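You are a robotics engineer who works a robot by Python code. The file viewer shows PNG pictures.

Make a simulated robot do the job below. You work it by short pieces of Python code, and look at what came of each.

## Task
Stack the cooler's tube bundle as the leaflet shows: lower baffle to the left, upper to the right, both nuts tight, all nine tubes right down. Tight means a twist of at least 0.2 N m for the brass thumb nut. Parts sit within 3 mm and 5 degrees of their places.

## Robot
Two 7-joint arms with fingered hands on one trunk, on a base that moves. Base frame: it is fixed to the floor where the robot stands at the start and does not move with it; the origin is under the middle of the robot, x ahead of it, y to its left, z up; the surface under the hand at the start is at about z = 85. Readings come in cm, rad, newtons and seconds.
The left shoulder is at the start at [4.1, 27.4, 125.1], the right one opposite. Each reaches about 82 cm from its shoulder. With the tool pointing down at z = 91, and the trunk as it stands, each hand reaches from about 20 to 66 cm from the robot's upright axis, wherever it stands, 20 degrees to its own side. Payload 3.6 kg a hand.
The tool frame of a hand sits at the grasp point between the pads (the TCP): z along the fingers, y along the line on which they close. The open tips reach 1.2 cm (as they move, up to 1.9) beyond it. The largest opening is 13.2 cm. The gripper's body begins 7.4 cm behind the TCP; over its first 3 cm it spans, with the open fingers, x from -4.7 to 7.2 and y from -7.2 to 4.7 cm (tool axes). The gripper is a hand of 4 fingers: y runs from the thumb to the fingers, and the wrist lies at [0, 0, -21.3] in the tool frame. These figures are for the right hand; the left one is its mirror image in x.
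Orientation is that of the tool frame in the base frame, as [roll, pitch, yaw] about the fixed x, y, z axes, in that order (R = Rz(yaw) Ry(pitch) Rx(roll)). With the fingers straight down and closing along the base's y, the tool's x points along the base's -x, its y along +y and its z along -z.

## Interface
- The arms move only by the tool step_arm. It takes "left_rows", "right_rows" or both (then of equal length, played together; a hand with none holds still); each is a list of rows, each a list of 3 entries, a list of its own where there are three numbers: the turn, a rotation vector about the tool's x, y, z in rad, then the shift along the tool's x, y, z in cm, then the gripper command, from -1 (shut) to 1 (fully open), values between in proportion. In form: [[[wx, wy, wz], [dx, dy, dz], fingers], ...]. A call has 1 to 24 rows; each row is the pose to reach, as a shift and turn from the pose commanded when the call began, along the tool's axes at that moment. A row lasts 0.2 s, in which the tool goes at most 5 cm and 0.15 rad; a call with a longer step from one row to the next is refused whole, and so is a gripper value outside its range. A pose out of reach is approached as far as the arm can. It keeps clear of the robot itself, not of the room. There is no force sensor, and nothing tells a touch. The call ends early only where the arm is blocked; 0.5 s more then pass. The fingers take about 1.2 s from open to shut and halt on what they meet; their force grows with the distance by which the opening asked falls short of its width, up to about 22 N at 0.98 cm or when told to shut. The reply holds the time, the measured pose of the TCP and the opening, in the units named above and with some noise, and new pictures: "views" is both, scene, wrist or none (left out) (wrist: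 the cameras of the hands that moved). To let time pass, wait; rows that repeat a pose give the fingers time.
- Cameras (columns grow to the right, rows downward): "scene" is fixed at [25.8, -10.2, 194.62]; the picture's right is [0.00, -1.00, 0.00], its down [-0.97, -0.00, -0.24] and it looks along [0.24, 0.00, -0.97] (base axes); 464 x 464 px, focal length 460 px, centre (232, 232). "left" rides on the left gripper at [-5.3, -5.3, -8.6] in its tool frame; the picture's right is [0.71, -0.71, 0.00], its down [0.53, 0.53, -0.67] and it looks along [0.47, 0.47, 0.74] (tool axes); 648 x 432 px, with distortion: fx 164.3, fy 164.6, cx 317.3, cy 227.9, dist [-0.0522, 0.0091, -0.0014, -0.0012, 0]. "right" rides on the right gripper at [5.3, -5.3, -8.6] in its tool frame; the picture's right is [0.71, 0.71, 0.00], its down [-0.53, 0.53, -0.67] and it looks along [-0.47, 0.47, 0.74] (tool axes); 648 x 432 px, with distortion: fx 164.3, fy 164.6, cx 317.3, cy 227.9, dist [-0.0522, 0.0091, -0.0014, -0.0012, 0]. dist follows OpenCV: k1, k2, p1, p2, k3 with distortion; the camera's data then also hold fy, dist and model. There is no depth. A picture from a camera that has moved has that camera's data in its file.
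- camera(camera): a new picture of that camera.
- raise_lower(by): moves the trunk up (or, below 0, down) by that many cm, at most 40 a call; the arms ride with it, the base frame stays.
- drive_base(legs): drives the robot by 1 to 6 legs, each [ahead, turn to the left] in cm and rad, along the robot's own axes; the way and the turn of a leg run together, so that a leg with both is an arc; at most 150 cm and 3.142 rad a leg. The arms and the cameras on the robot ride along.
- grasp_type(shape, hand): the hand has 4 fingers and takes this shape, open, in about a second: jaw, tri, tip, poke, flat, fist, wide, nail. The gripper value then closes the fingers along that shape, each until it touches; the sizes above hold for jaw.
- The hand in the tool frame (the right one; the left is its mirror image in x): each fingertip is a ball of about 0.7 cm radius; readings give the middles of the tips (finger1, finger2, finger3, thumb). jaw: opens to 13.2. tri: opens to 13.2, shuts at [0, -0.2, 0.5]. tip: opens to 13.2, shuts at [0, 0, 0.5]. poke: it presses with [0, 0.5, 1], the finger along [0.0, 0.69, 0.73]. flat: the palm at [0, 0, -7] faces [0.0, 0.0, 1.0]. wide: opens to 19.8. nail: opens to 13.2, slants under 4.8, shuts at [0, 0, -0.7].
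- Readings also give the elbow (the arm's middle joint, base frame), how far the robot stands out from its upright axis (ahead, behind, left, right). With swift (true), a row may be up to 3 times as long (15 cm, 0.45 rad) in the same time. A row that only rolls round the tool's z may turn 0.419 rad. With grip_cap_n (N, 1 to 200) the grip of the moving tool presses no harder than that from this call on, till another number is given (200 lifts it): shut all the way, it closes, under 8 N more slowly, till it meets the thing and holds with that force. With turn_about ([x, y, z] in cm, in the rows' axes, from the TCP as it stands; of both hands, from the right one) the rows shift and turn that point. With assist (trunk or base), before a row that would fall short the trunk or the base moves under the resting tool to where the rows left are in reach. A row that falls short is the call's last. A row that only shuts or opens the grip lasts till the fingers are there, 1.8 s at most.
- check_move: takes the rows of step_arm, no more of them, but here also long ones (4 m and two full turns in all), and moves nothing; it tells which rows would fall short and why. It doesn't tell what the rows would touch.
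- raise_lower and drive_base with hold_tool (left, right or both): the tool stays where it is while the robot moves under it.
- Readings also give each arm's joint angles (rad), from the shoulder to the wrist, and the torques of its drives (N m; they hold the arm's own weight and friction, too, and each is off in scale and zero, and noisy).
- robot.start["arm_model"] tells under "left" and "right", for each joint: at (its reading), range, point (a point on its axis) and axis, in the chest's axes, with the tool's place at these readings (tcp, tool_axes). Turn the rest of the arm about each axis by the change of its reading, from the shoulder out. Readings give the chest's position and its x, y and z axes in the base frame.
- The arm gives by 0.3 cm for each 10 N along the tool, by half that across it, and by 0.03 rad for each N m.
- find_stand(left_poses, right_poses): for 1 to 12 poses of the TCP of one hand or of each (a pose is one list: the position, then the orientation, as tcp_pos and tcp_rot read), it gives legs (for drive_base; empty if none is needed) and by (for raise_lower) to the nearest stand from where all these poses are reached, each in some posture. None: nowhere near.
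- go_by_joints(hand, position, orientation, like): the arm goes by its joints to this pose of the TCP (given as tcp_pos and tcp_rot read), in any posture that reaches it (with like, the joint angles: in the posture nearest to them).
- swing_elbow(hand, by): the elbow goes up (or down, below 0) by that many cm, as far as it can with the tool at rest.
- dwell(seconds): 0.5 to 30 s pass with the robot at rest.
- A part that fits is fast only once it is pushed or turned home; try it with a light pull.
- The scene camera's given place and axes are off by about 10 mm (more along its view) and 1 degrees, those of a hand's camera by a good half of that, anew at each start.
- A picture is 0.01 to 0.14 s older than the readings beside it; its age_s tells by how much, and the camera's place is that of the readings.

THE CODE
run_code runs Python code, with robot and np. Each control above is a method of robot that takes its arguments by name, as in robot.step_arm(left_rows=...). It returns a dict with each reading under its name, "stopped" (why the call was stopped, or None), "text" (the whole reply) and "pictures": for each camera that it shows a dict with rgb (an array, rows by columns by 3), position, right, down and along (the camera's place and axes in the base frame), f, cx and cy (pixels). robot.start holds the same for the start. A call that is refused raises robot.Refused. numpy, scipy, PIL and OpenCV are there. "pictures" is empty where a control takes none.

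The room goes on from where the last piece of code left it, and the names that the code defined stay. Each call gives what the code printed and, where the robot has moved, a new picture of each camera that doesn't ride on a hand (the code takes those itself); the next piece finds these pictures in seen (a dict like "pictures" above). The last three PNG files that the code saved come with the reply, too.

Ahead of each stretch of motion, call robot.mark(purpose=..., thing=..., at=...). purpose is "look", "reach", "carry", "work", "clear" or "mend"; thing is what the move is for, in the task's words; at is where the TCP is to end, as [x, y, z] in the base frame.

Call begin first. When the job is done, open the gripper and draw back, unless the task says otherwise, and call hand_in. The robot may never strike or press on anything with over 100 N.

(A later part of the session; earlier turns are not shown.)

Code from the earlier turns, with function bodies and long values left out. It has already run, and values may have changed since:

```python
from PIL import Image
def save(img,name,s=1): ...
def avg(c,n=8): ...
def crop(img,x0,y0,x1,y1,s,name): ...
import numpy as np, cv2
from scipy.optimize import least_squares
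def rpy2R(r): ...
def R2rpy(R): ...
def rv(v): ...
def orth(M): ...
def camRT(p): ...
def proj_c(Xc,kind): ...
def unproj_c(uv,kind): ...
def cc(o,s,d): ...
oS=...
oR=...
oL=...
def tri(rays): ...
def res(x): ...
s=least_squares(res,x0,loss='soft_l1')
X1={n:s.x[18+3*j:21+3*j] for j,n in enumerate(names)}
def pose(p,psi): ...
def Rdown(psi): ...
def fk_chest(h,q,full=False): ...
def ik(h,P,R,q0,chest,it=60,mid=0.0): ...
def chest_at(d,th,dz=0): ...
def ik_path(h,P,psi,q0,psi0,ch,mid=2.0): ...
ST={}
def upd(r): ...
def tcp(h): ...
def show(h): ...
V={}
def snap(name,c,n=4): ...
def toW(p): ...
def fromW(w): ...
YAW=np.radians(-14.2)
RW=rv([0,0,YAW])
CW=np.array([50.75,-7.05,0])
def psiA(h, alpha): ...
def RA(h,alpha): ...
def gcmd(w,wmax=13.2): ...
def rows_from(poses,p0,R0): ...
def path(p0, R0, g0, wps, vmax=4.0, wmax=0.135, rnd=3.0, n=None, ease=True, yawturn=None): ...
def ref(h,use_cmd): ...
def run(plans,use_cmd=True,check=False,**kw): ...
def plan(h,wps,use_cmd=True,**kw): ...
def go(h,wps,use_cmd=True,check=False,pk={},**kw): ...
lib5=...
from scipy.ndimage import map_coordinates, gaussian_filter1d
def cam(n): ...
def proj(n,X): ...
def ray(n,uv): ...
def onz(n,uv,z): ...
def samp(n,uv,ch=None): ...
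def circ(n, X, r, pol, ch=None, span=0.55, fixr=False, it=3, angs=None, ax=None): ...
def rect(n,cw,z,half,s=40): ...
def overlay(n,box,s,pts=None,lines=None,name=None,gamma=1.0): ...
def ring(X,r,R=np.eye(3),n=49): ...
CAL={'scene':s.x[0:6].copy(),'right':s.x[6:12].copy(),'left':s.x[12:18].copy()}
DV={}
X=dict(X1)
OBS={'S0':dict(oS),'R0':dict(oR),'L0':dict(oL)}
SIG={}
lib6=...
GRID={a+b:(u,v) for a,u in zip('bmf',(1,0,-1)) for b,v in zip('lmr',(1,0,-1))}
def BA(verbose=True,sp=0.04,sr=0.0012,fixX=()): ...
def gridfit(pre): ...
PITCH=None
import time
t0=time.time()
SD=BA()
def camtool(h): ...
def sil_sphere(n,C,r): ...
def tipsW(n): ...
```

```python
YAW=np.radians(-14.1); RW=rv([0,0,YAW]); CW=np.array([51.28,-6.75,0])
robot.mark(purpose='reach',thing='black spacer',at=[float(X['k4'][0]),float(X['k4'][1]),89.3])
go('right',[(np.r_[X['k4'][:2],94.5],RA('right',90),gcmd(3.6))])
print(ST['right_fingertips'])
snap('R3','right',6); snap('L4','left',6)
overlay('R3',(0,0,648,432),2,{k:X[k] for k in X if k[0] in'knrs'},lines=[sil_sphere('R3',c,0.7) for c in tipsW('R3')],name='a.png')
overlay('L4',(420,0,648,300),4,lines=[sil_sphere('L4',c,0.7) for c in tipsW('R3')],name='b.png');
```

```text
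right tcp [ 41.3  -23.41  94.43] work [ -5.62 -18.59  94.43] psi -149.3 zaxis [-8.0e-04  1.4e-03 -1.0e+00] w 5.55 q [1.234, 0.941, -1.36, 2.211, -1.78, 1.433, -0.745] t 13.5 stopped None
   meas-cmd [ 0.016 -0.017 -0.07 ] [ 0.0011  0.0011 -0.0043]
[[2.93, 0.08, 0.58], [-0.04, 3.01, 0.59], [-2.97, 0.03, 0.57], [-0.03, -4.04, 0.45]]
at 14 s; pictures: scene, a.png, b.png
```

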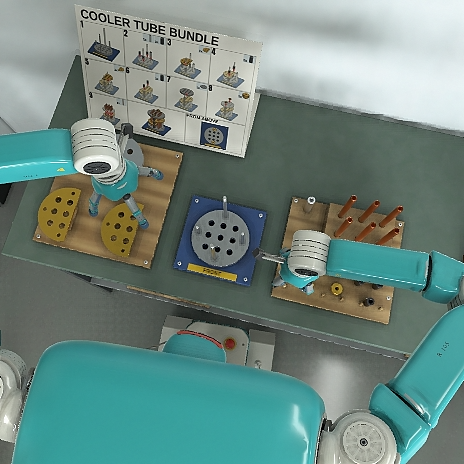

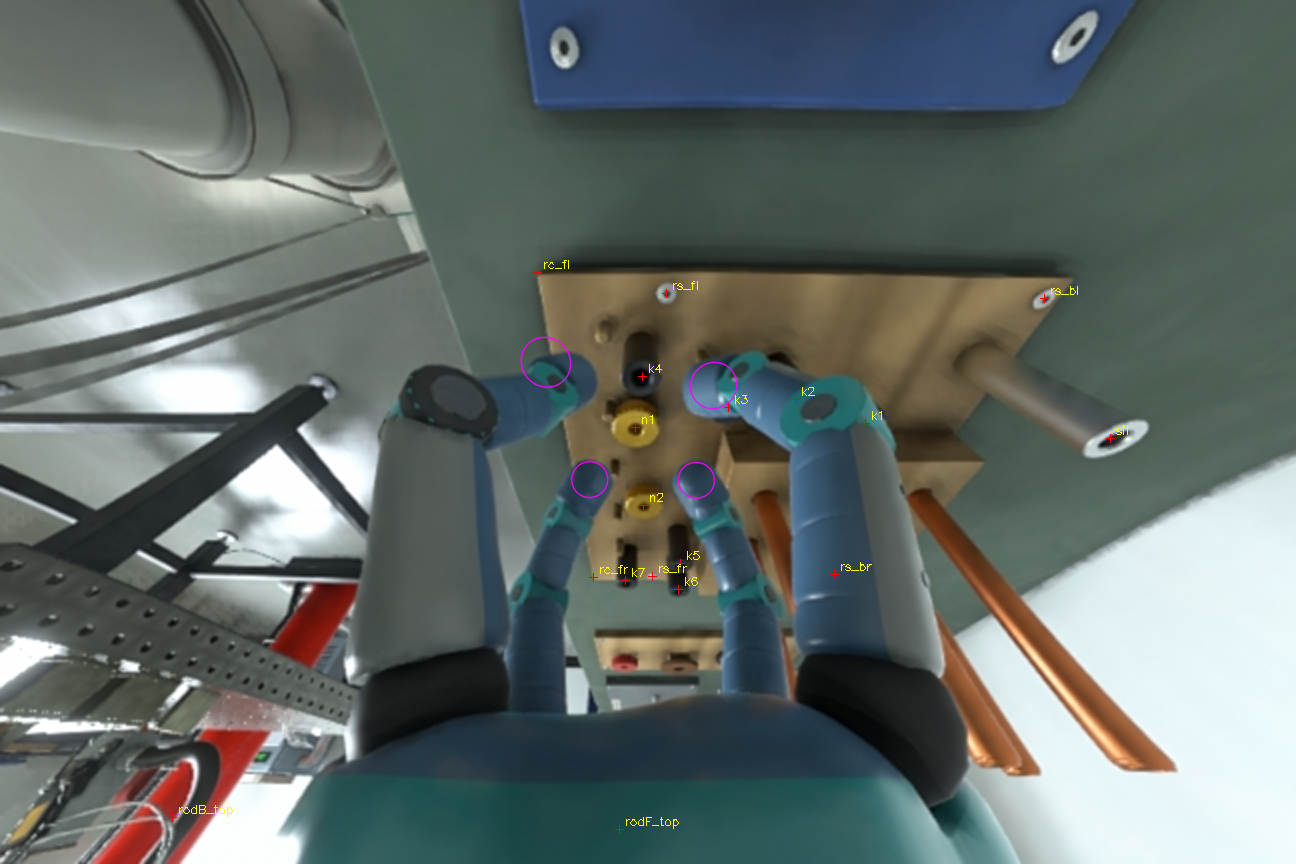

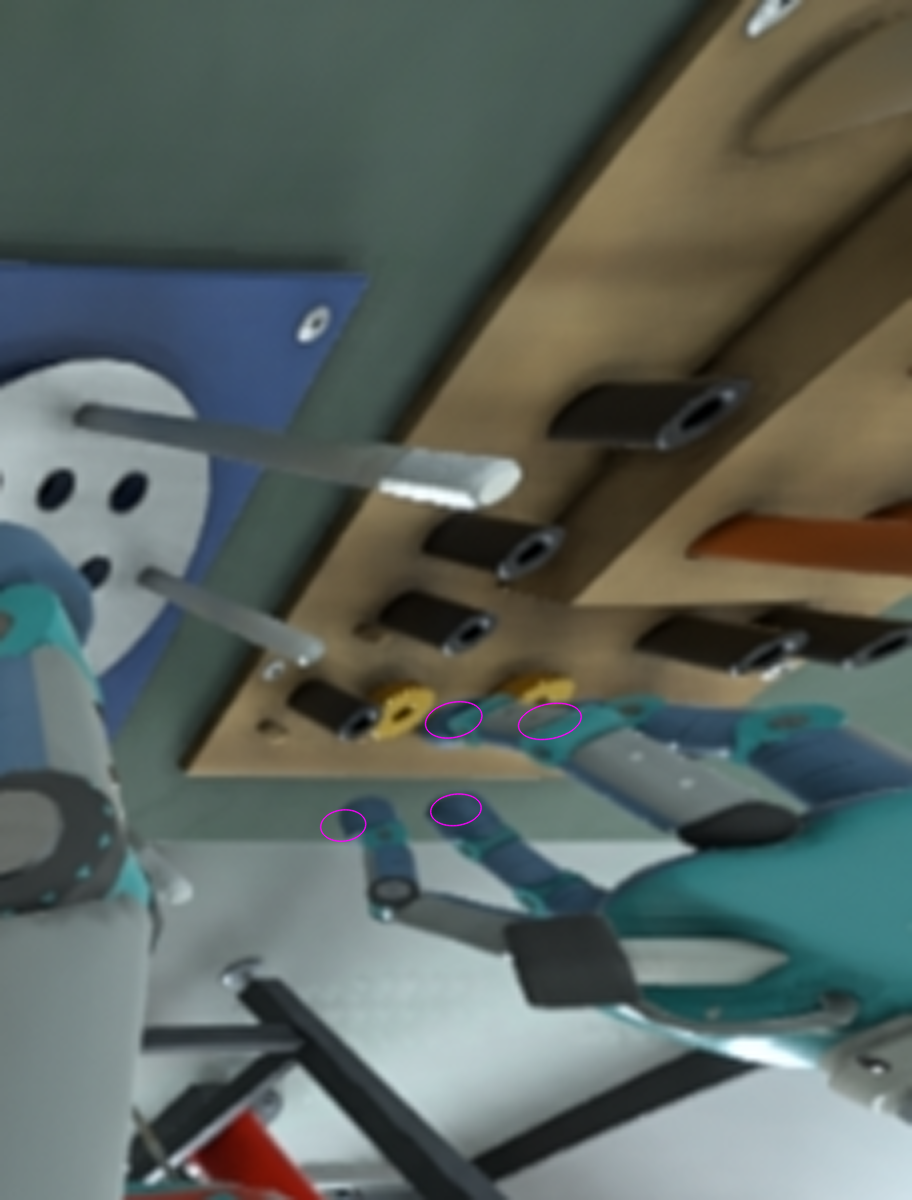

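```python
Rc,tc=camtool('right')
def tool_ray_plane(uv,axis,val,h='right'):
    Rc,tc=camtool(h); d=Rc@unproj_c(uv,h)[0]; return tc+d*(val-tc[axis])/d[axis]
for nm,uv in dict(pip=(410,204),dip=(370,185),pip_open=(449,192),dip_open=(435,144)).items(): print(nm,tool_ray_plane(uv,1,-0.85).round(2))
def feat(k):
    if k[:2]=='h_': return dict(r=0.66,pol=1)
    if k[:2] in('p_','a_','b_'): return dict(r=0.68 if k[2:] in GRID else 0.45,pol=1)
    if k[:3] in('bs_','rs_','ls_'): return dict(r=0.5,pol=-1,ch=(1,0,0) if k[0]=='b' else (0,0,1))
    if k[0]=='k': return dict(r=0.45,pol=1)
    if k=='sil': return dict(r=0.45,pol=1)
    if k[0]=='n': return dict(r=0.33,pol=1,ch=(.5,.5,0))
    return None
for n,ks in dict(R3=['bs_fr','bs_br','rs_fl','rs_bl','k4','n1','n2','sil'],L4=['p_ml','p_mm','p_mr','p_fl','p_fm','p_fr','p_f','a_b','a_bl','a_bm','a_l','a_ml','a_mm','a_fl','a_fm','a_f','bs_bl','bs_br','bs_fl','h_bl','h_bm','h_br','k1','k2','k3','k4','k5']).items():
    OBS[n]={k:tuple(proj(n,X[k])[0]) for k in ks}
def refine(n,ks=None,pr=False):
    out=[]
    for k in (ks or list(OBS[n])):
        f=feat(k)
        if f is None: continue
        c,r,rms,con=circ(n,X[k],**f)
        uv=proj(n,c)[0]; pxcm=np.linalg.norm(proj(n,c+[0.1,0,0])[0]-uv)*5+np.linalg.norm(proj(n,c+[0,0.1,0])[0]-uv)*5
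        d=np.linalg.norm(uv-proj(n,X[k])[0])
        if d<2.5 and rms*pxcm<0.7:
            OBS[n][k]=tuple(uv); SIG[(n,k)]=0.15+rms*pxcm*0.6
            out.append('%s r%.2f e%.2f d%.1f'%(k,r,rms*pxcm,d))
        else: out.append('%s BAD(%.1f,%.2f)'%(k,d,rms*pxcm))
    if pr: print(n,'; '.join(out))
for n in OBS: refine(n,pr=n in('R3','L4','L2','R2'))
del OBS['L3b']
OBS['L4'].update(cc((420,0),4,dict(rodB_top=(497,481),rodR_top=(310,650),rodF_top=(177,888))))
PITCH=3.0
SD=BA()
for pre in('h_','p_','a_','b_','t_'): print(pre,gridfit(pre))
for k in sorted(SD):
    if k[0] in 'knsr': print(k,toW(X[k]).round(2),SD[k].round(2))
```

```text
pip [ 4.84 -0.85 -3.82]
dip [ 3.97 -0.85 -1.24]
pip_open [ 5.85 -0.85 -4.27]
dip_open [ 6.79 -0.85 -1.76]
R2 bs_fr r0.45 e0.11 d0.5; bs_br r0.47 e0.18 d0.2; rs_fl r0.43 e0.14 d0.2; k4 r0.43 e0.22 d0.8; k3 r0.43 e0.24 d0.4; k2 r0.39 e0.23 d0.2; k1 r0.39 e0.17 d0.6; n1 r0.40 e0.05 d0.6; n2 r0.37 e0.15 d0.6; k5 r0.36 e0.31 d0.9; k7 r0.57 e0.37 d1.8; rs_fr r0.33 e0.06 d0.4
L2 a_b r0.41 e0.14 d0.4; a_bl r0.73 e0.22 d0.7; a_l r0.43 e0.11 d0.2; a_ml r0.73 e0.10 d0.5; a_bm r0.72 e0.12 d0.6; a_mm r0.73 e0.12 d0.4; a_fl r0.74 e0.10 d0.5; a_fm r0.72 e0.14 d0.5; a_f r0.44 e0.06 d0.5; ls_fr r0.47 e0.10 d0.2; bs_bl r0.47 e0.07 d0.1; bs_fl r0.46 e0.07 d0.2; h_bl r0.67 e0.06 d0.3; h_bm r0.67 e0.08 d0.2; h_br r0.66 e0.11 d0.1; h_mm r0.66 e0.11 d0.1; h_mr r0.67 e0.05 d0.1; h_fl r0.68 e0.07 d0.2; h_fm r0.68 e0.06 d0.1; h_fr r0.66 e0.11 d0.0; sil r0.34 e0.12 d0.5; n1 r0.37 e0.09 d0.4
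R3 bs_fr r0.45 e0.18 d0.8; bs_br r0.46 e0.36 d1.2; rs_fl r0.44 e0.10 d0.2; rs_bl r0.45 e0.23 d0.2; k4 r0.44 e0.23 d1.1; n1 r0.41 e0.15 d0.9; n2 r0.38 e0.06 d0.9; sil BAD(1.7,0.86)
L4 p_ml r0.74 e0.10 d0.5; p_mm r0.73 e0.13 d0.5; p_mr r0.74 e0.13 d0.4; p_fl r0.73 e0.12 d0.4; p_fm r0.72 e0.16 d0.3; p_fr r0.73 e0.11 d0.3; p_f r0.41 e0.08 d0.4; a_b r0.42 e0.12 d0.2; a_bl r0.72 e0.12 d0.5; a_bm r0.71 e0.13 d0.5; a_l r0.41 e0.11 d0.2; a_ml r0.73 e0.13 d0.2; a_mm r0.72 e0.18 d0.3; a_fl r0.75 e0.08 d0.1; a_fm r0.74 e0.10 d0.1; a_f r0.41 e0.10 d0.2; bs_bl r0.46 e0.07 d0.4; bs_br r0.45 e0.11 d0.2; bs_fl r0.47 e0.09 d0.1; h_bl r0.69 e0.11 d0.3; h_bm r0.70 e0.11 d0.5; h_br r0.69 e0.10 d0.7; k1 r0.41 e0.37 d0.3; k2 r0.40 e0.38 d0.7; k3 r0.38 e0.25 d0.5; k4 r0.54 e0.59 d2.0; k5 BAD(1.1,0.82)
rms 0.4950309472416025
scene [ 0.0123 -0.0071  0.0089  0.1564  1.014  -1.464 ] +- [0.0025 0.0024 0.0015 0.2749 0.2799 0.2987]
right [ 0.0107 -0.009  -0.0034 -0.2558  0.2447  0.5129] +- [0.0014 0.0016 0.0017 0.0594 0.2041 0.2226]
left [-0.0012  0.0034 -0.0008  0.268  -0.2253  0.0064] +- [0.0016 0.0015 0.0014 0.0573 0.2072 0.2256]
S0 58 med px 0.13 [] 
R0 45 med px 0.27 [] [-0.    -0.     0.001  0.007 -0.001  0.026]
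L0 39 med px 0.08 [] [ 0.    -0.     0.     0.005  0.019  0.02 ]
R2 17 med px 0.15 [] [ 0.    -0.    -0.001  0.003 -0.008 -0.035]
L2 25 med px 0.06 [] [ 0.001  0.     0.     0.019  0.025 -0.04 ]
L1 23 med px 0.12 [] [-0.003  0.002 -0.003  0.045  0.008 -0.091]
R1 20 med px 0.17 [] [ 0.001 -0.001  0.    -0.056 -0.048 -0.097]
R3 8 med px 0.10 [] [ 0.    -0.    -0.    -0.001 -0.     0.019]
L4 30 med px 0.09 [] [-0.001  0.001 -0.    -0.028 -0.029  0.029]
h_ (array([51.29494513, -6.73181843, 88.12094454]), np.float64(2.999297482495015), np.float64(-14.01293546665117))
p_ (array([70.67931764, 19.30323843, 90.50732896]), np.float64(3.000507924643632), np.float64(-14.01089979381841))
a_ (array([53.09599258, 14.94248771, 89.78926283]), np.float64(3.000446554775928), np.float64(-14.001310198448946))
b_ (array([56.96852897, 30.48330916, 89.78930301]), np.float64(2.9997694833846222), np.float64(-14.34043631808885))
t_ (array([ 50.3179644 , -39.4858162 , 101.79879836]), np.float64(4.973022127496869), np.float64(-13.939694436549111))
k1 [  5.72 -21.01  89.69] [0.04 0.04 0.3 ]
k2 [  1.58 -19.66  89.69] [0.04 0.04 0.3 ]
k3 [ -1.51 -20.16  89.69] [0.04 0.04 0.3 ]
k4 [ -5.73 -18.52  89.69] [0.04 0.04 0.3 ]
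k5 [ -2.58 -34.33  89.68] [0.05 0.05 0.3 ]
k6 [ -2.4  -38.57  89.69] [0.06 0.05 0.3 ]
k7 [ -6.96 -37.11  89.69] [0.06 0.05 0.3 ]
n1 [ -5.97 -22.73  87.86] [0.04 0.03 0.3 ]
n2 [ -5.43 -29.54  87.86] [0.04 0.04 0.3 ]
rc_fl [-10.46 -15.02  86.1 ] [0.06 0.05 0.34]
rc_fr [-10.42 -42.88  86.1 ] [0.08 0.08 0.34]
rodB_top [ 5.4900e+00 -3.0000e-02  1.0232e+02] [0.06 0.08 0.3 ]
rodF_top [-5.3100e+00 -4.0000e-02  1.0231e+02] [0.06 0.06 0.3 ]
rodL_top [-5.000e-02  5.330e+00  9.286e+01] [0.07 0.07 0.33]
rodR_top [ 3.000e-02 -5.380e+00  9.657e+01] [0.05 0.06 0.31]
rs_bl [ 14.13 -15.82  86.43] [0.06 0.05 0.3 ]
rs_br [ 13.99 -42.04  86.42] [0.08 0.06 0.3 ]
rs_fl [ -4.48 -15.87  86.42] [0.04 0.04 0.3 ]
rs_fr [ -4.5  -42.02  86.42] [0.07 0.08 0.3 ]
sil [ 12.5  -18.94  93.52] [0.05 0.05 0.3 ]
at 14 s; pictures: none, as the robot has not moved
```

```python
YAW=np.radians(-14.0); RW=rv([0,0,YAW]); CW=np.array([51.295,-6.73,0])
def cyl_lines(n,top,r,L,R=np.eye(3),rings=True):
    top=np.array(top,float); ax=R[:,2]; bot=top-ax*L; t=cam(n)[1]
    d=t-top; d-=ax*(d@ax); D=np.linalg.norm(d); d/=D; e=np.cross(ax,d); c=r/D; s_=np.sqrt(max(0,1-c*c))
    ls=[np.linspace(top+r*(c*d+sg*s_*e),bot+r*(c*d+sg*s_*e),12) for sg in(1,-1)]
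    return ls+([ring(top,r,R),ring(bot,r,R)] if rings else [])
ls=cyl_lines('R3',X['k4'],0.8,3.5)+cyl_lines('R3',X['n1'],1.2,0.8)+cyl_lines('R3',X['n2'],1.2,0.8)
a=overlay('R3',(290,150,350,270),9,lines=ls,gamma=0.6); b=overlay('R3',(290,150,350,270),9,gamma=0.6)
Image.fromarray(np.hstack([a,b])).save('a.png')
ls=cyl_lines('L4',X['rodB_top'],0.3,14.2)+cyl_lines('L4',X['rodR_top'],0.3,8.4)+cyl_lines('L4',X['k1'],0.8,3.5)+cyl_lines('L4',X['k2'],0.8,3.5)+cyl_lines('L4',X['k3'],0.8,3.5)
a=overlay('L4',(430,85,615,190),7,lines=ls,gamma=0.8); b=overlay('L4',(430,85,615,190),7,gamma=0.8)
Image.fromarray(np.vstack([a,b])).save('b.png')
ls=cyl_lines('R3',X['sil'],0.8,7.3)
overlay('R3',(460,155,590,240),8,lines=ls,name='c.png');
```

```text
at 14 s; pictures: a.png, b.png, c.png
```

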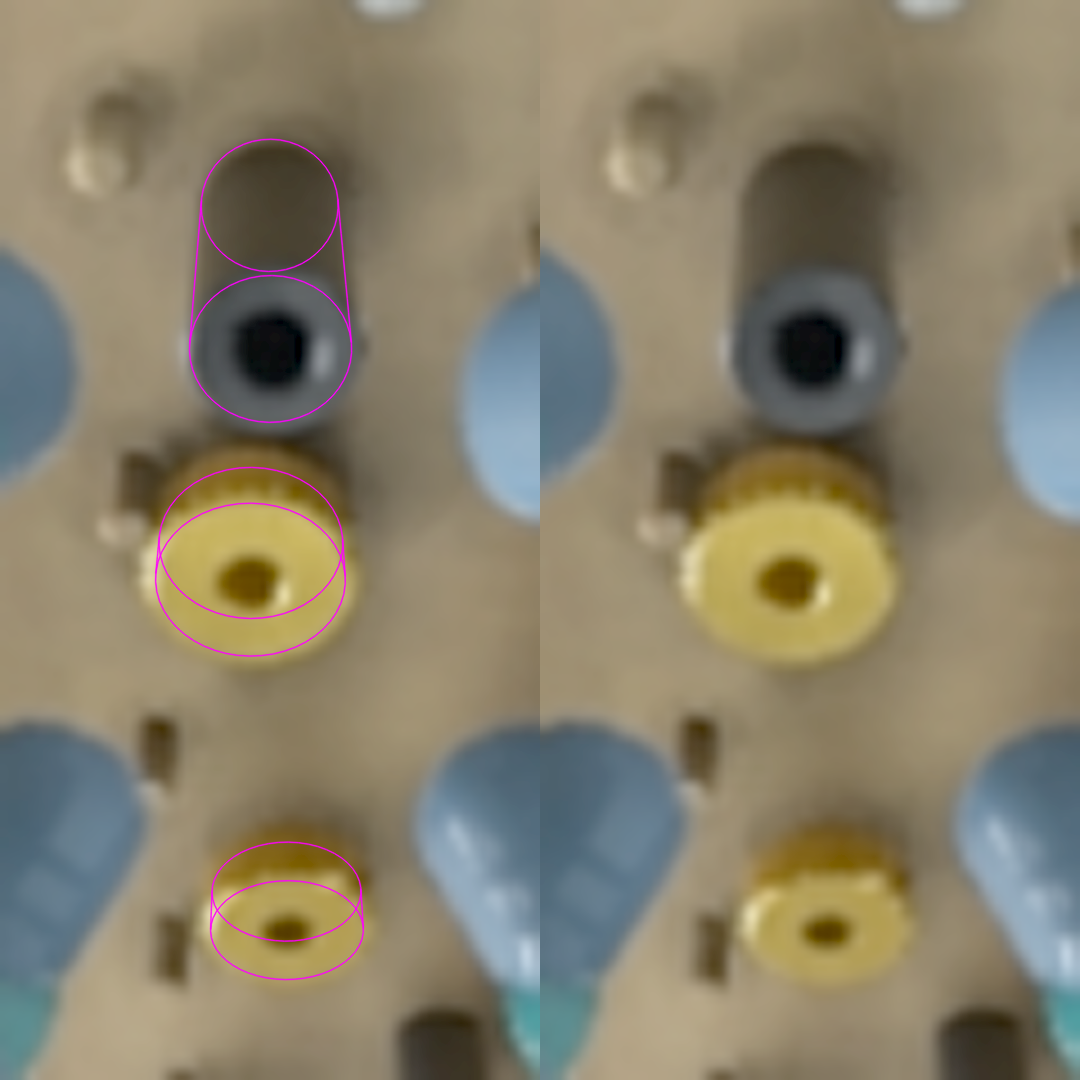

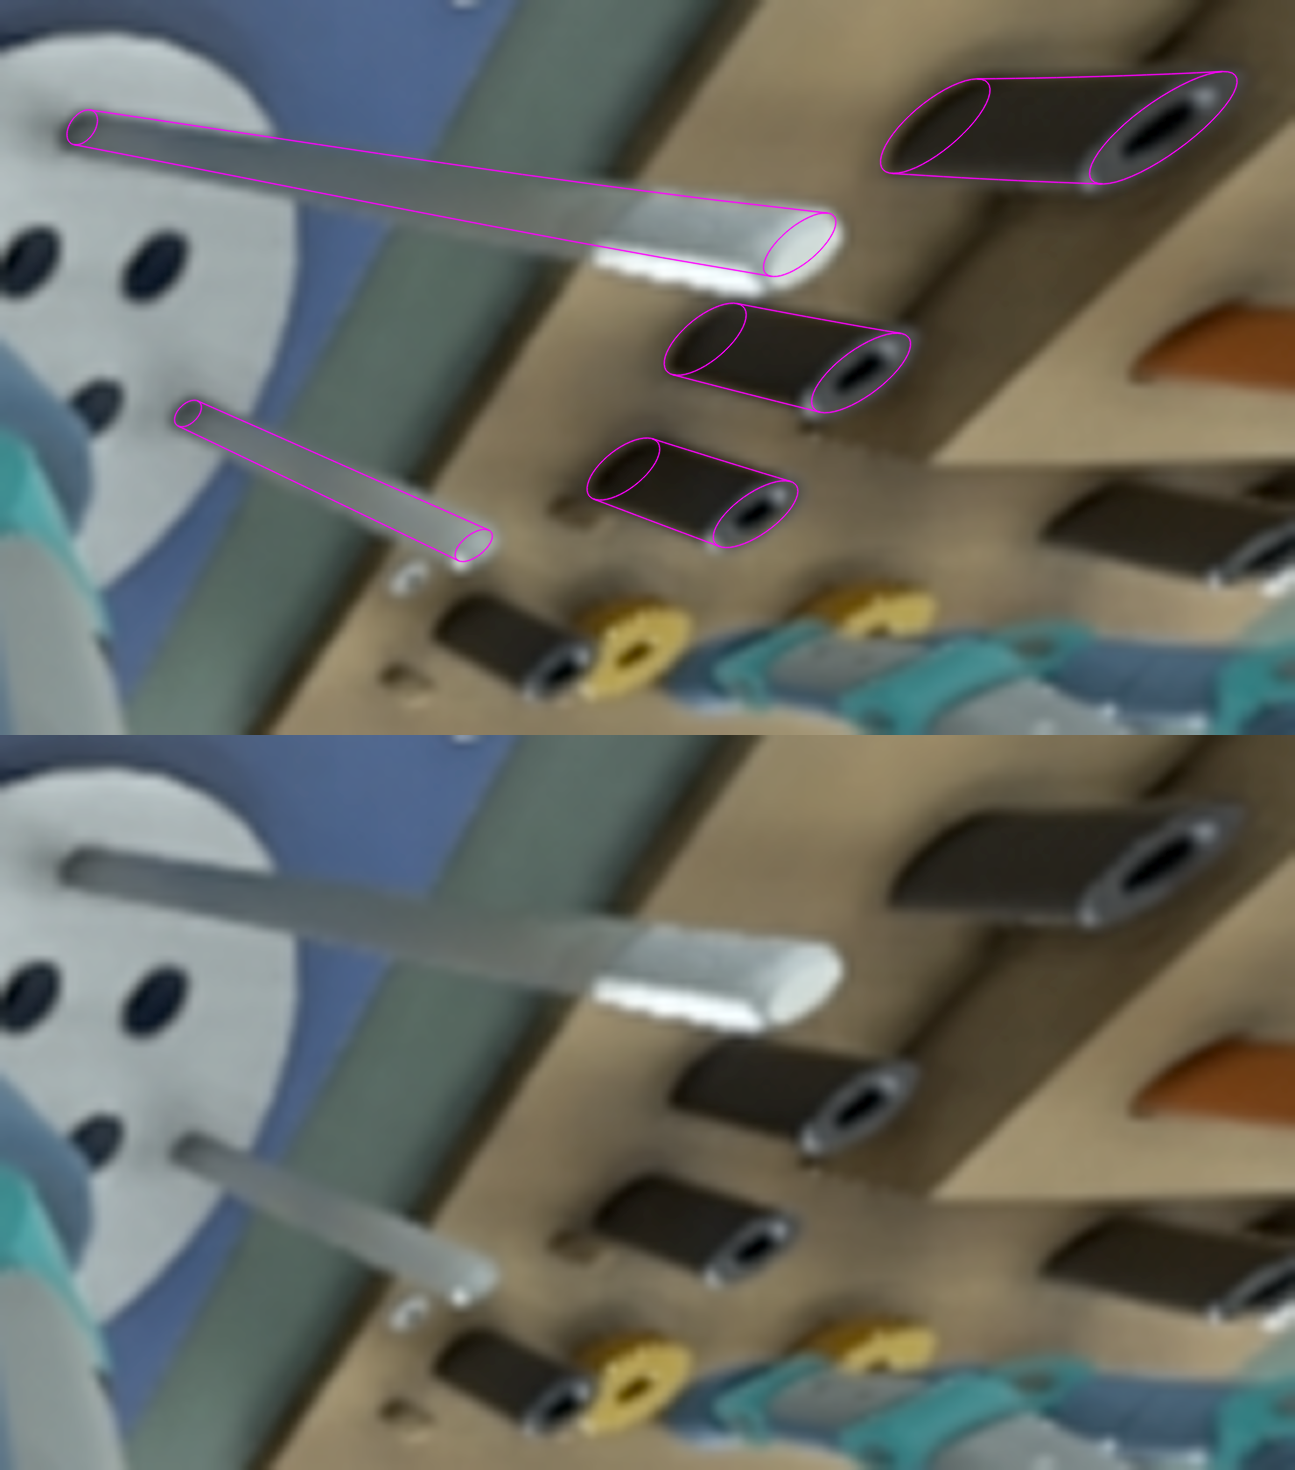

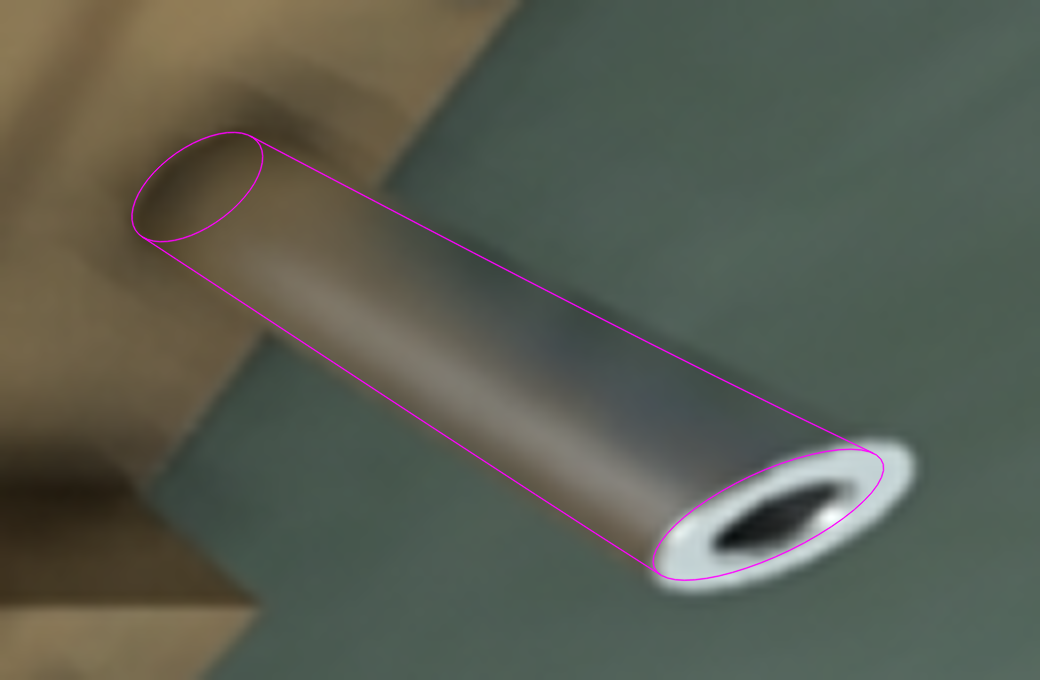

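```python
pk=np.r_[X['k4'][:2],89.3]
robot.mark(purpose='reach',thing='black spacer',at=pk.round(2).tolist())
go('right',[(pk,RA('right',90),gcmd(2.7))],use_cmd=False,pk=dict(vmax=2.0))
print(ST['right_fingertips'])
snap('R4','right',4)
run({'right':[(pk,RA('right',90),-1.0)]},grip_cap_n=7)
print(ST['right_fingertips'])
snap('R5','right',6); snap('L5','left',6)
a=overlay('R4',(240,140,400,300),4,lines=[sil_sphere('R4',c,0.7) for c in tipsW('R4')]+cyl_lines('R4',X['k4'],0.88,3.5),gamma=0.7)
b=overlay('R5',(240,140,400,300),4,lines=[sil_sphere('R5',c,0.7) for c in tipsW('R5')]+cyl_lines('R5',X['k4'],0.88,3.5),gamma=0.7)
Image.fromarray(np.hstack([a,b])).save('a.png')
overlay('L5',(470,120,620,240),7,lines=[sil_sphere('L5',c,0.7) for c in tipsW('R5')],name='b.png');
```

```text
right tcp [ 41.15 -23.35  89.36] work [ -5.82 -18.58  89.36] psi -148.7 zaxis [-2.e-03 -5.e-04 -1.e+00] w 2.74 q [1.166, 0.895, -1.445, 2.161, -1.904, 1.365, -0.752] t 15.1 stopped None
   meas-cmd [-0.055 -0.043  0.06 ] [-0.001   0.0018  0.0049]
[[1.41, 0.01, 0.27], [0.0, 1.34, 0.34], [-1.4, 0.04, 0.23], [0.04, -1.8, 0.3]]
right tcp [ 41.16 -23.39  89.37] work [ -5.8  -18.62  89.37] psi -148.8 zaxis [-2.e-03 -5.e-04 -1.e+00] w 1.12 q [1.166, 0.897, -1.445, 2.161, -1.904, 1.365, -0.752] t 16.4 stopped None
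   meas-cmd [-0.036 -0.079  0.07 ] [-0.001   0.0018  0.0029]
[[1.32, 0.02, 0.42], [0.03, 1.33, 0.46], [-1.31, -0.02, 0.52], [-0.02, -1.17, 0.52]]
at 16 s; pictures: scene, a.png, b.png
```

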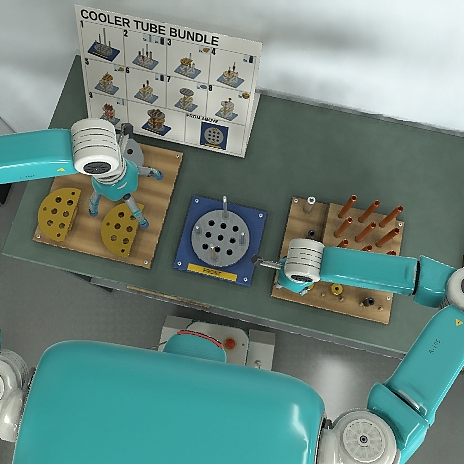

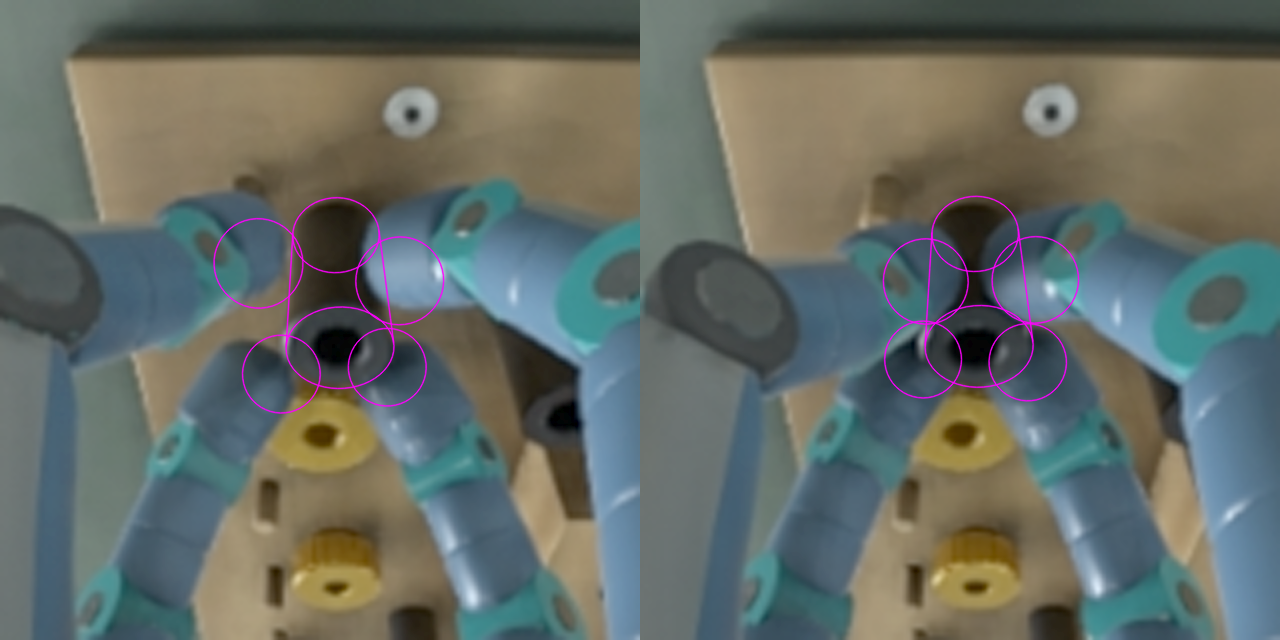

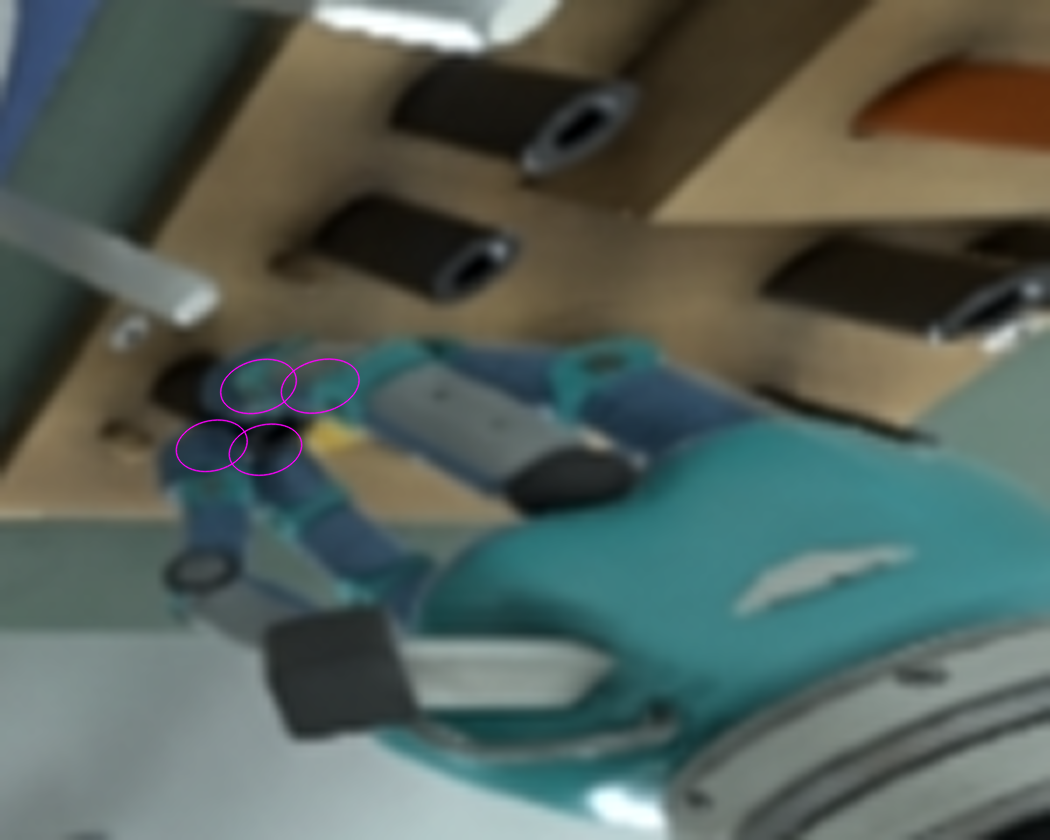

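```python
ROD={'B':np.array([5.4,0,102.32]),'F':np.array([-5.4,0,102.32]),'L':np.array([0,5.4,92.86]),'R':np.array([0,-5.4,96.57])}
OBS['R5']={k:tuple(proj('R5',X[k])[0]) for k in['rs_fl','n2']}; refine('R5',pr=True)
P,R=tcp('right'); top_tool=R.T@(X['k4']-P); print(top_tool)
R90=RA('right',90)
tgt=fromW(ROD['B']+[0,0,3.15+0.9])
robot.mark(purpose='carry',thing='black spacer onto the back rod',at=fromW([5.4,0,96.0]).round(1).tolist())
go('right',[(pk+[0,0,4],R90,-1,2.0),(fromW([-3.5,-15,103]),R90,-1),(fromW([4.5,-1.5,108.3]),R90,-1),(tgt,R90,-1,1.5)],use_cmd=False)
print(ST['right_fingertips'])
snap('R6','right',6); snap('L6','left',6)
P,R=tcp('right'); top=P+R@top_tool
def rodlines(n,ks='BFLR'): return sum([cyl_lines(n,fromW(ROD[k]),0.4,ROD[k][2]-88.12) for k in ks],[])
overlay('R6',(180,60,420,280),5,{k:X[k] for k in X if k[0] in 'h'},lines=cyl_lines('R6',top,0.88,3.5)+rodlines('R6'),gamma=0.8,name='a.png')
overlay('L6',(420,40,648,260),5,lines=cyl_lines('L6',top,0.88,3.5)+rodlines('L6'),name='b.png');
```

```text
R5 rs_fl r0.45 e0.11 d0.1; n2 r0.37 e0.12 d0.4
[ 0.08092653 -0.0304114  -0.31529409]
right tcp [ 56.56  -7.97 106.31] work [5.4100e+00 7.0000e-02 1.0631e+02] psi -148.7 zaxis [ 8.0e-04 -1.4e-03 -1.0e+00] w 1.12 q [1.628, 0.389, -1.25, 1.375, -1.508, 1.609, -0.974] t 19.1 stopped None
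   meas-cmd [ 0.009  0.071 -0.06 ] [-0.0011 -0.0011  0.0049]
[[1.32, 0.02, 0.42], [0.03, 1.33, 0.46], [-1.22, -0.01, 0.48], [-0.11, -1.07, 0.47]]
at 19 s; pictures: scene, a.png, b.png
```

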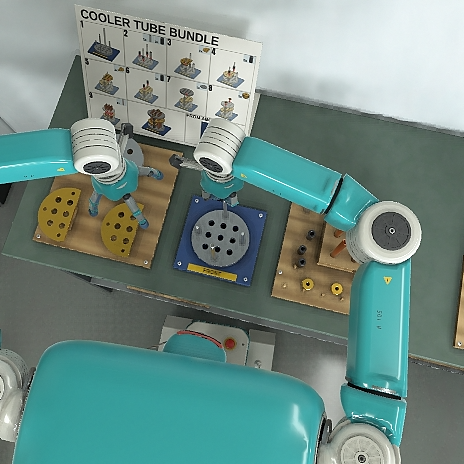

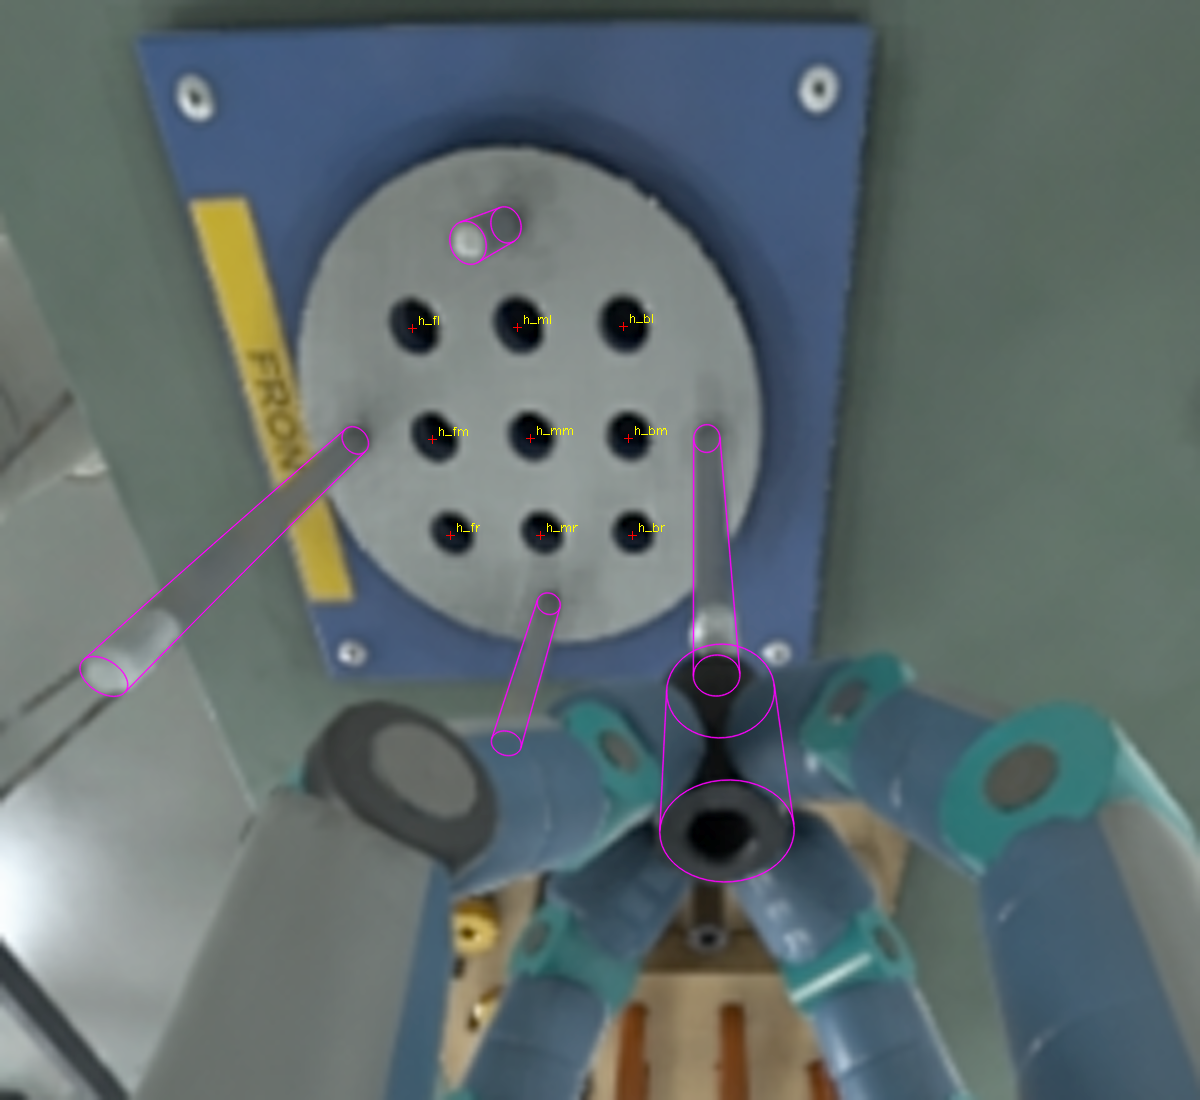

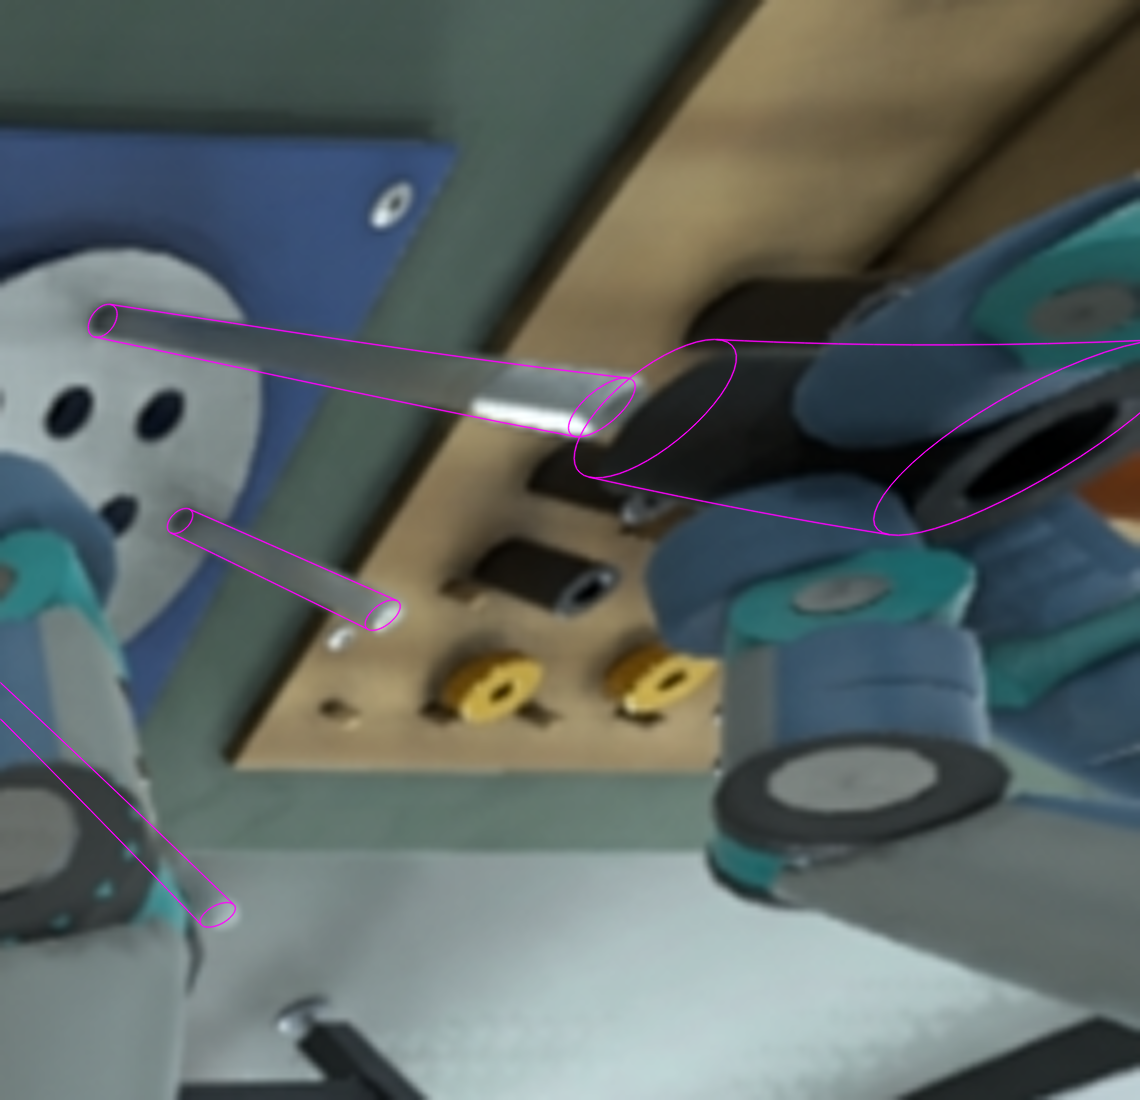

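```python
OBS['R6']={k:tuple(proj('R6',X[k])[0]) for k in['h_'+g for g in GRID]+['bs_fl','bs_bl','bs_fr','bs_br']}; refine('R6',pr=True)
OBS['L6']={k:tuple(proj('L6',X[k])[0]) for k in['p_ml','p_mm','p_mr','p_fl','p_fm','p_fr','p_f','a_b','a_bl','a_bm','a_l','a_ml','a_mm','a_fl','a_fm','a_f','bs_bl','bs_br','bs_fl','h_bl','h_bm','h_br','n1']}; refine('L6')
OBS['R6'].update(cc((180,60),5,dict(rodL_top=(468,242),rodF_top=(104,677))))
SD=BA(verbose=False); print(CAL,DV['R6'],DV['L6'])
print(gridfit('h_')); print({k:toW(X[k]).round(2) for k in X if k.startswith('rod')})
lib7='''
def edge_meas(n,P,pol,w=2.5,ch=None):
    # P: 3D polyline; normal = tangent turned; pol +1 brighter on the normal's side, 0 either
    uv=proj(n,P); T=np.gradient(uv,axis=0); T/=np.linalg.norm(T,axis=1,keepdims=True); N=np.c_[T[:,1],-T[:,0]]
    return uv,N
def edge_find(n,uv,N,pol,w=2.5,ch=None):
    s=np.linspace(-w,w,41); I=samp(n,(uv[:,None,:]+N[:,None,:]*s[None,:,None]).reshape(-1,2),ch).reshape(len(uv),-1)
    G=np.gradient(gaussian_filter1d(I,1.5,axis=1),axis=1)/(s[1]-s[0]); G=np.abs(G) if pol==0 else pol*G
    j=G.argmax(1); ok=(j>1)&(j<39); j=np.clip(j,1,39); ii=np.arange(len(uv)); g0,g1,g2=G[ii,j-1],G[ii,j],G[ii,j+1]
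    off=np.clip(0.5*(g0-g2)/(g0-2*g1+g2-1e-9),-1,1); d=s[0]+(j+off)*(s[1]-s[0])
    return uv+N*d[:,None],np.where(ok,g1,0)
def edgefit(model,x0,prior,it=4,w=2.5,gmin=3.0,draw=None):
    # model(x) -> list of (view, points3D, inside point3D, polarity outward, channel); prior: sd per parameter
    x=np.array(x0,float); x0=x.copy(); prior=np.array(prior,float)
    for k in range(it):
        M=[]
        for n,P,Cin,pol,ch in model(x):
            uv,N=edge_meas(n,P,pol); ci=proj(n,Cin)
            N=N*np.sign(np.sum(np.sum((uv-ci)*N,1)))
            e,g=edge_find(n,uv,N,pol,w if k<it-1 else min(w,1.5),ch); M.append((e,N,np.where(g>gmin,np.clip(g/12,0,1),0)))
        def f(y):
            r=[(y-x0)/prior]
            for (n,P,_,_,_),(e,N,wt) in zip(model(y),M): r.append(np.sum((proj(n,P)-e)*N,1)*wt/0.3)
            return np.concatenate(r)
        s=least_squares(f,x,loss='soft_l1',f_scale=1.0); x=s.x
    sd=np.sqrt(np.diag(np.linalg.pinv(s.jac.T@s.jac)))
    info=[(n,int((wt>0).sum()),round(float(np.sqrt(np.sum((np.sum((proj(n,P)-e)*N,1)*wt)**2)/max(1e-6,np.sum(wt**2)))),2)) for (n,P,_,_,_),(e,N,wt) in zip(model(x),M)]
    return x,sd,info
def arc(n,C,r,R,a0,a1,m=14):
    # arc of a circle; angle 0 faces the camera
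    ax=R[:,2]; d=cam(n)[1]-C; d-=ax*(d@ax); d/=np.linalg.norm(d); e=np.cross(ax,d); a=np.radians(np.linspace(a0,a1,m))
    return C+r*(np.cos(a)[:,None]*d+np.sin(a)[:,None]*e)
def side(n,top,r,R,sg,l0,l1,m=10):
    ax=R[:,2]; d=cam(n)[1]-top; d-=ax*(d@ax); D=np.linalg.norm(d); d/=D; e=np.cross(ax,d); c=r/D; s_=np.sqrt(1-c*c)
    L=np.linspace(l0,l1,m)[:,None]; return top+r*(c*d+sg*s_*e)-ax*L, top-ax*L
def tiltR(a,b): return RW@rv([-b,a,0])   # top leans by a toward +u, b toward +v
'''
open('lib7.py','w').write(lib7); exec(lib7)
def m_rod(x):
    out=[]
    for n,k,segs in(('R6','B',[(2.5,13)]),('R6','F',[(0.3,13)]),('L6','B',[(0.3,1.8),(5,13)]),('L4','B',[(0.3,1.8),(5,13)]),('L2','F',[(0.3,12)])):
        c=fromW(np.r_[x[0:2] if k=='B' else x[2:4],102.32])
        for l0,l1 in segs:
            for sg in(1,-1): out.append((n,*side(n,c,x[4],np.eye(3),sg,l0,l1,20),0,None))
    return out
x,sd,info=edgefit(m_rod,[5.4,0,-5.4,0,0.4],[.1,.1,.1,.1,.1],w=1.5); print(x.round(3),sd.round(3),info)
P,R=tcp('right'); t0w=toW(P+R@top_tool)
def m_sp(x):
    top=fromW(x[:3]); R=tiltR(x[3],x[4]); r=x[5]; bot=top-R[:,2]*x[6]
    return [('R6',arc('R6',top,x[7],R,0,345,24),top,1,None),('R6',arc('R6',bot,r,R,-35,35),bot,1,None),('R6',arc('R6',top,r,R,-20,20,6),top,-1,None),('R6',arc('R6',top,r,R,160,200,6),top,0,None),
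            ('L6',arc('L6',top,x[7],R,0,345,24),top,1,None),('L6',arc('L6',bot,r,R,-60,70),bot,1,None),('L6',*side('L6',top,r,R,1,2.0,3.3),0,None),('L6',*side('L6',top,r,R,-1,2.6,3.3),0,None)]
x,sd,info=edgefit(m_sp,np.r_[t0w+[-0.06,-0.06,0.08],0,0,0.88,3.4,0.45],[.2,.2,.2,.05,.05,.04,.2,.05],w=3); print(x.round(3),sd.round(3),info)
top=fromW(x[:3]); Rs=tiltR(x[3],x[4]); print('bottom',toW(top-Rs[:,2]*x[6]).round(3))
a=overlay('R6',(290,170,360,250),9,lines=cyl_lines('R6',top,x[5],x[6],Rs)+rodlines('R6'),gamma=0.7,name='a.png')
overlay('L6',(500,90,648,170),8,lines=cyl_lines('L6',top,x[5],x[6],Rs)+rodlines('L6'),gamma=0.7,name='b.png');
```

```text
R6 h_bl r0.71 e0.08 d0.4; h_bm r0.70 e0.16 d0.4; h_br r0.70 e0.09 d0.5; h_ml r0.72 e0.08 d0.4; h_mm r0.71 e0.08 d0.5; h_mr r0.71 e0.07 d0.6; h_fl r0.71 e0.08 d0.5; h_fm r0.72 e0.16 d0.6; h_fr r0.71 e0.06 d0.6; bs_fl r0.44 e0.13 d0.9; bs_bl r0.45 e0.11 d0.4; bs_fr r0.49 e0.11 d0.6; bs_br r0.48 e0.11 d0.5
{'scene': array([ 0.01307241, -0.00614732,  0.00839543,  0.05316093,  1.08015045,
       -1.49175508]), 'right': array([ 0.01081756, -0.01051434, -0.00447488, -0.19796336,  0.26813597,
        0.49028557]), 'left': array([-0.00040799,  0.00363663, -0.00113827,  0.26853154, -0.23526438,
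        0.04592707])} [ 9.54386887e-05  8.56154203e-04 -1.02365267e-04 -1.36045458e-02
 -2.28923693e-02  2.05227319e-02] [ 0.00021423  0.00071316 -0.00040937 -0.0139732  -0.00993394 -0.07386263]
(array([51.3208631 , -6.73122909, 88.10538687]), np.float64(2.9980790101259456), np.float64(-13.979941927990089))
{'rodB_bot': array([ 4.48, -0.59, 90.16]), 'rodB_top': array([ 5.4800e+00, -1.0000e-02,  1.0236e+02]), 'rodF_top': array([-5.3600e+00, -4.0000e-02,  1.0236e+02]), 'rodL_top': array([-3.000e-02,  5.360e+00,  9.282e+01]), 'rodR_top': array([ 3.000e-02, -5.400e+00,  9.656e+01])}
[ 5.423  0.072 -5.345  0.     0.402] [0.005 0.05  0.023 0.021 0.002] [('R6', 20, 0.28), ('R6', 19, 0.41), ('R6', 17, 0.32), ('R6', 19, 0.22), ('L6', 20, 0.23), ('L6', 20, 0.3), ('L6', 20, 0.35), ('L6', 18, 0.31), ('L4', 20, 0.33), ('L4', 20, 0.18), ('L4', 20, 0.37), ('L4', 16, 0.37), ('L2', 20, 0.5), ('L2', 19, 0.57)]
[ 5.37300e+00  1.19000e-01  1.06718e+02 -3.00000e-03 -1.50000e-02
  8.71000e-01  3.21700e+00  4.24000e-01] [0.004 0.016 0.012 0.003 0.006 0.005 0.017 0.004] [('R6', 24, 0.53), ('R6', 14, 0.23), ('R6', 6, 0.32), ('R6', 6, 0.24), ('L6', 24, 0.45), ('L6', 11, 0.26), ('L6', 10, 0.75), ('L6', 10, 0.25)]
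bottom [  5.384   0.166 103.502]
at 19 s; pictures: a.png, b.png
```

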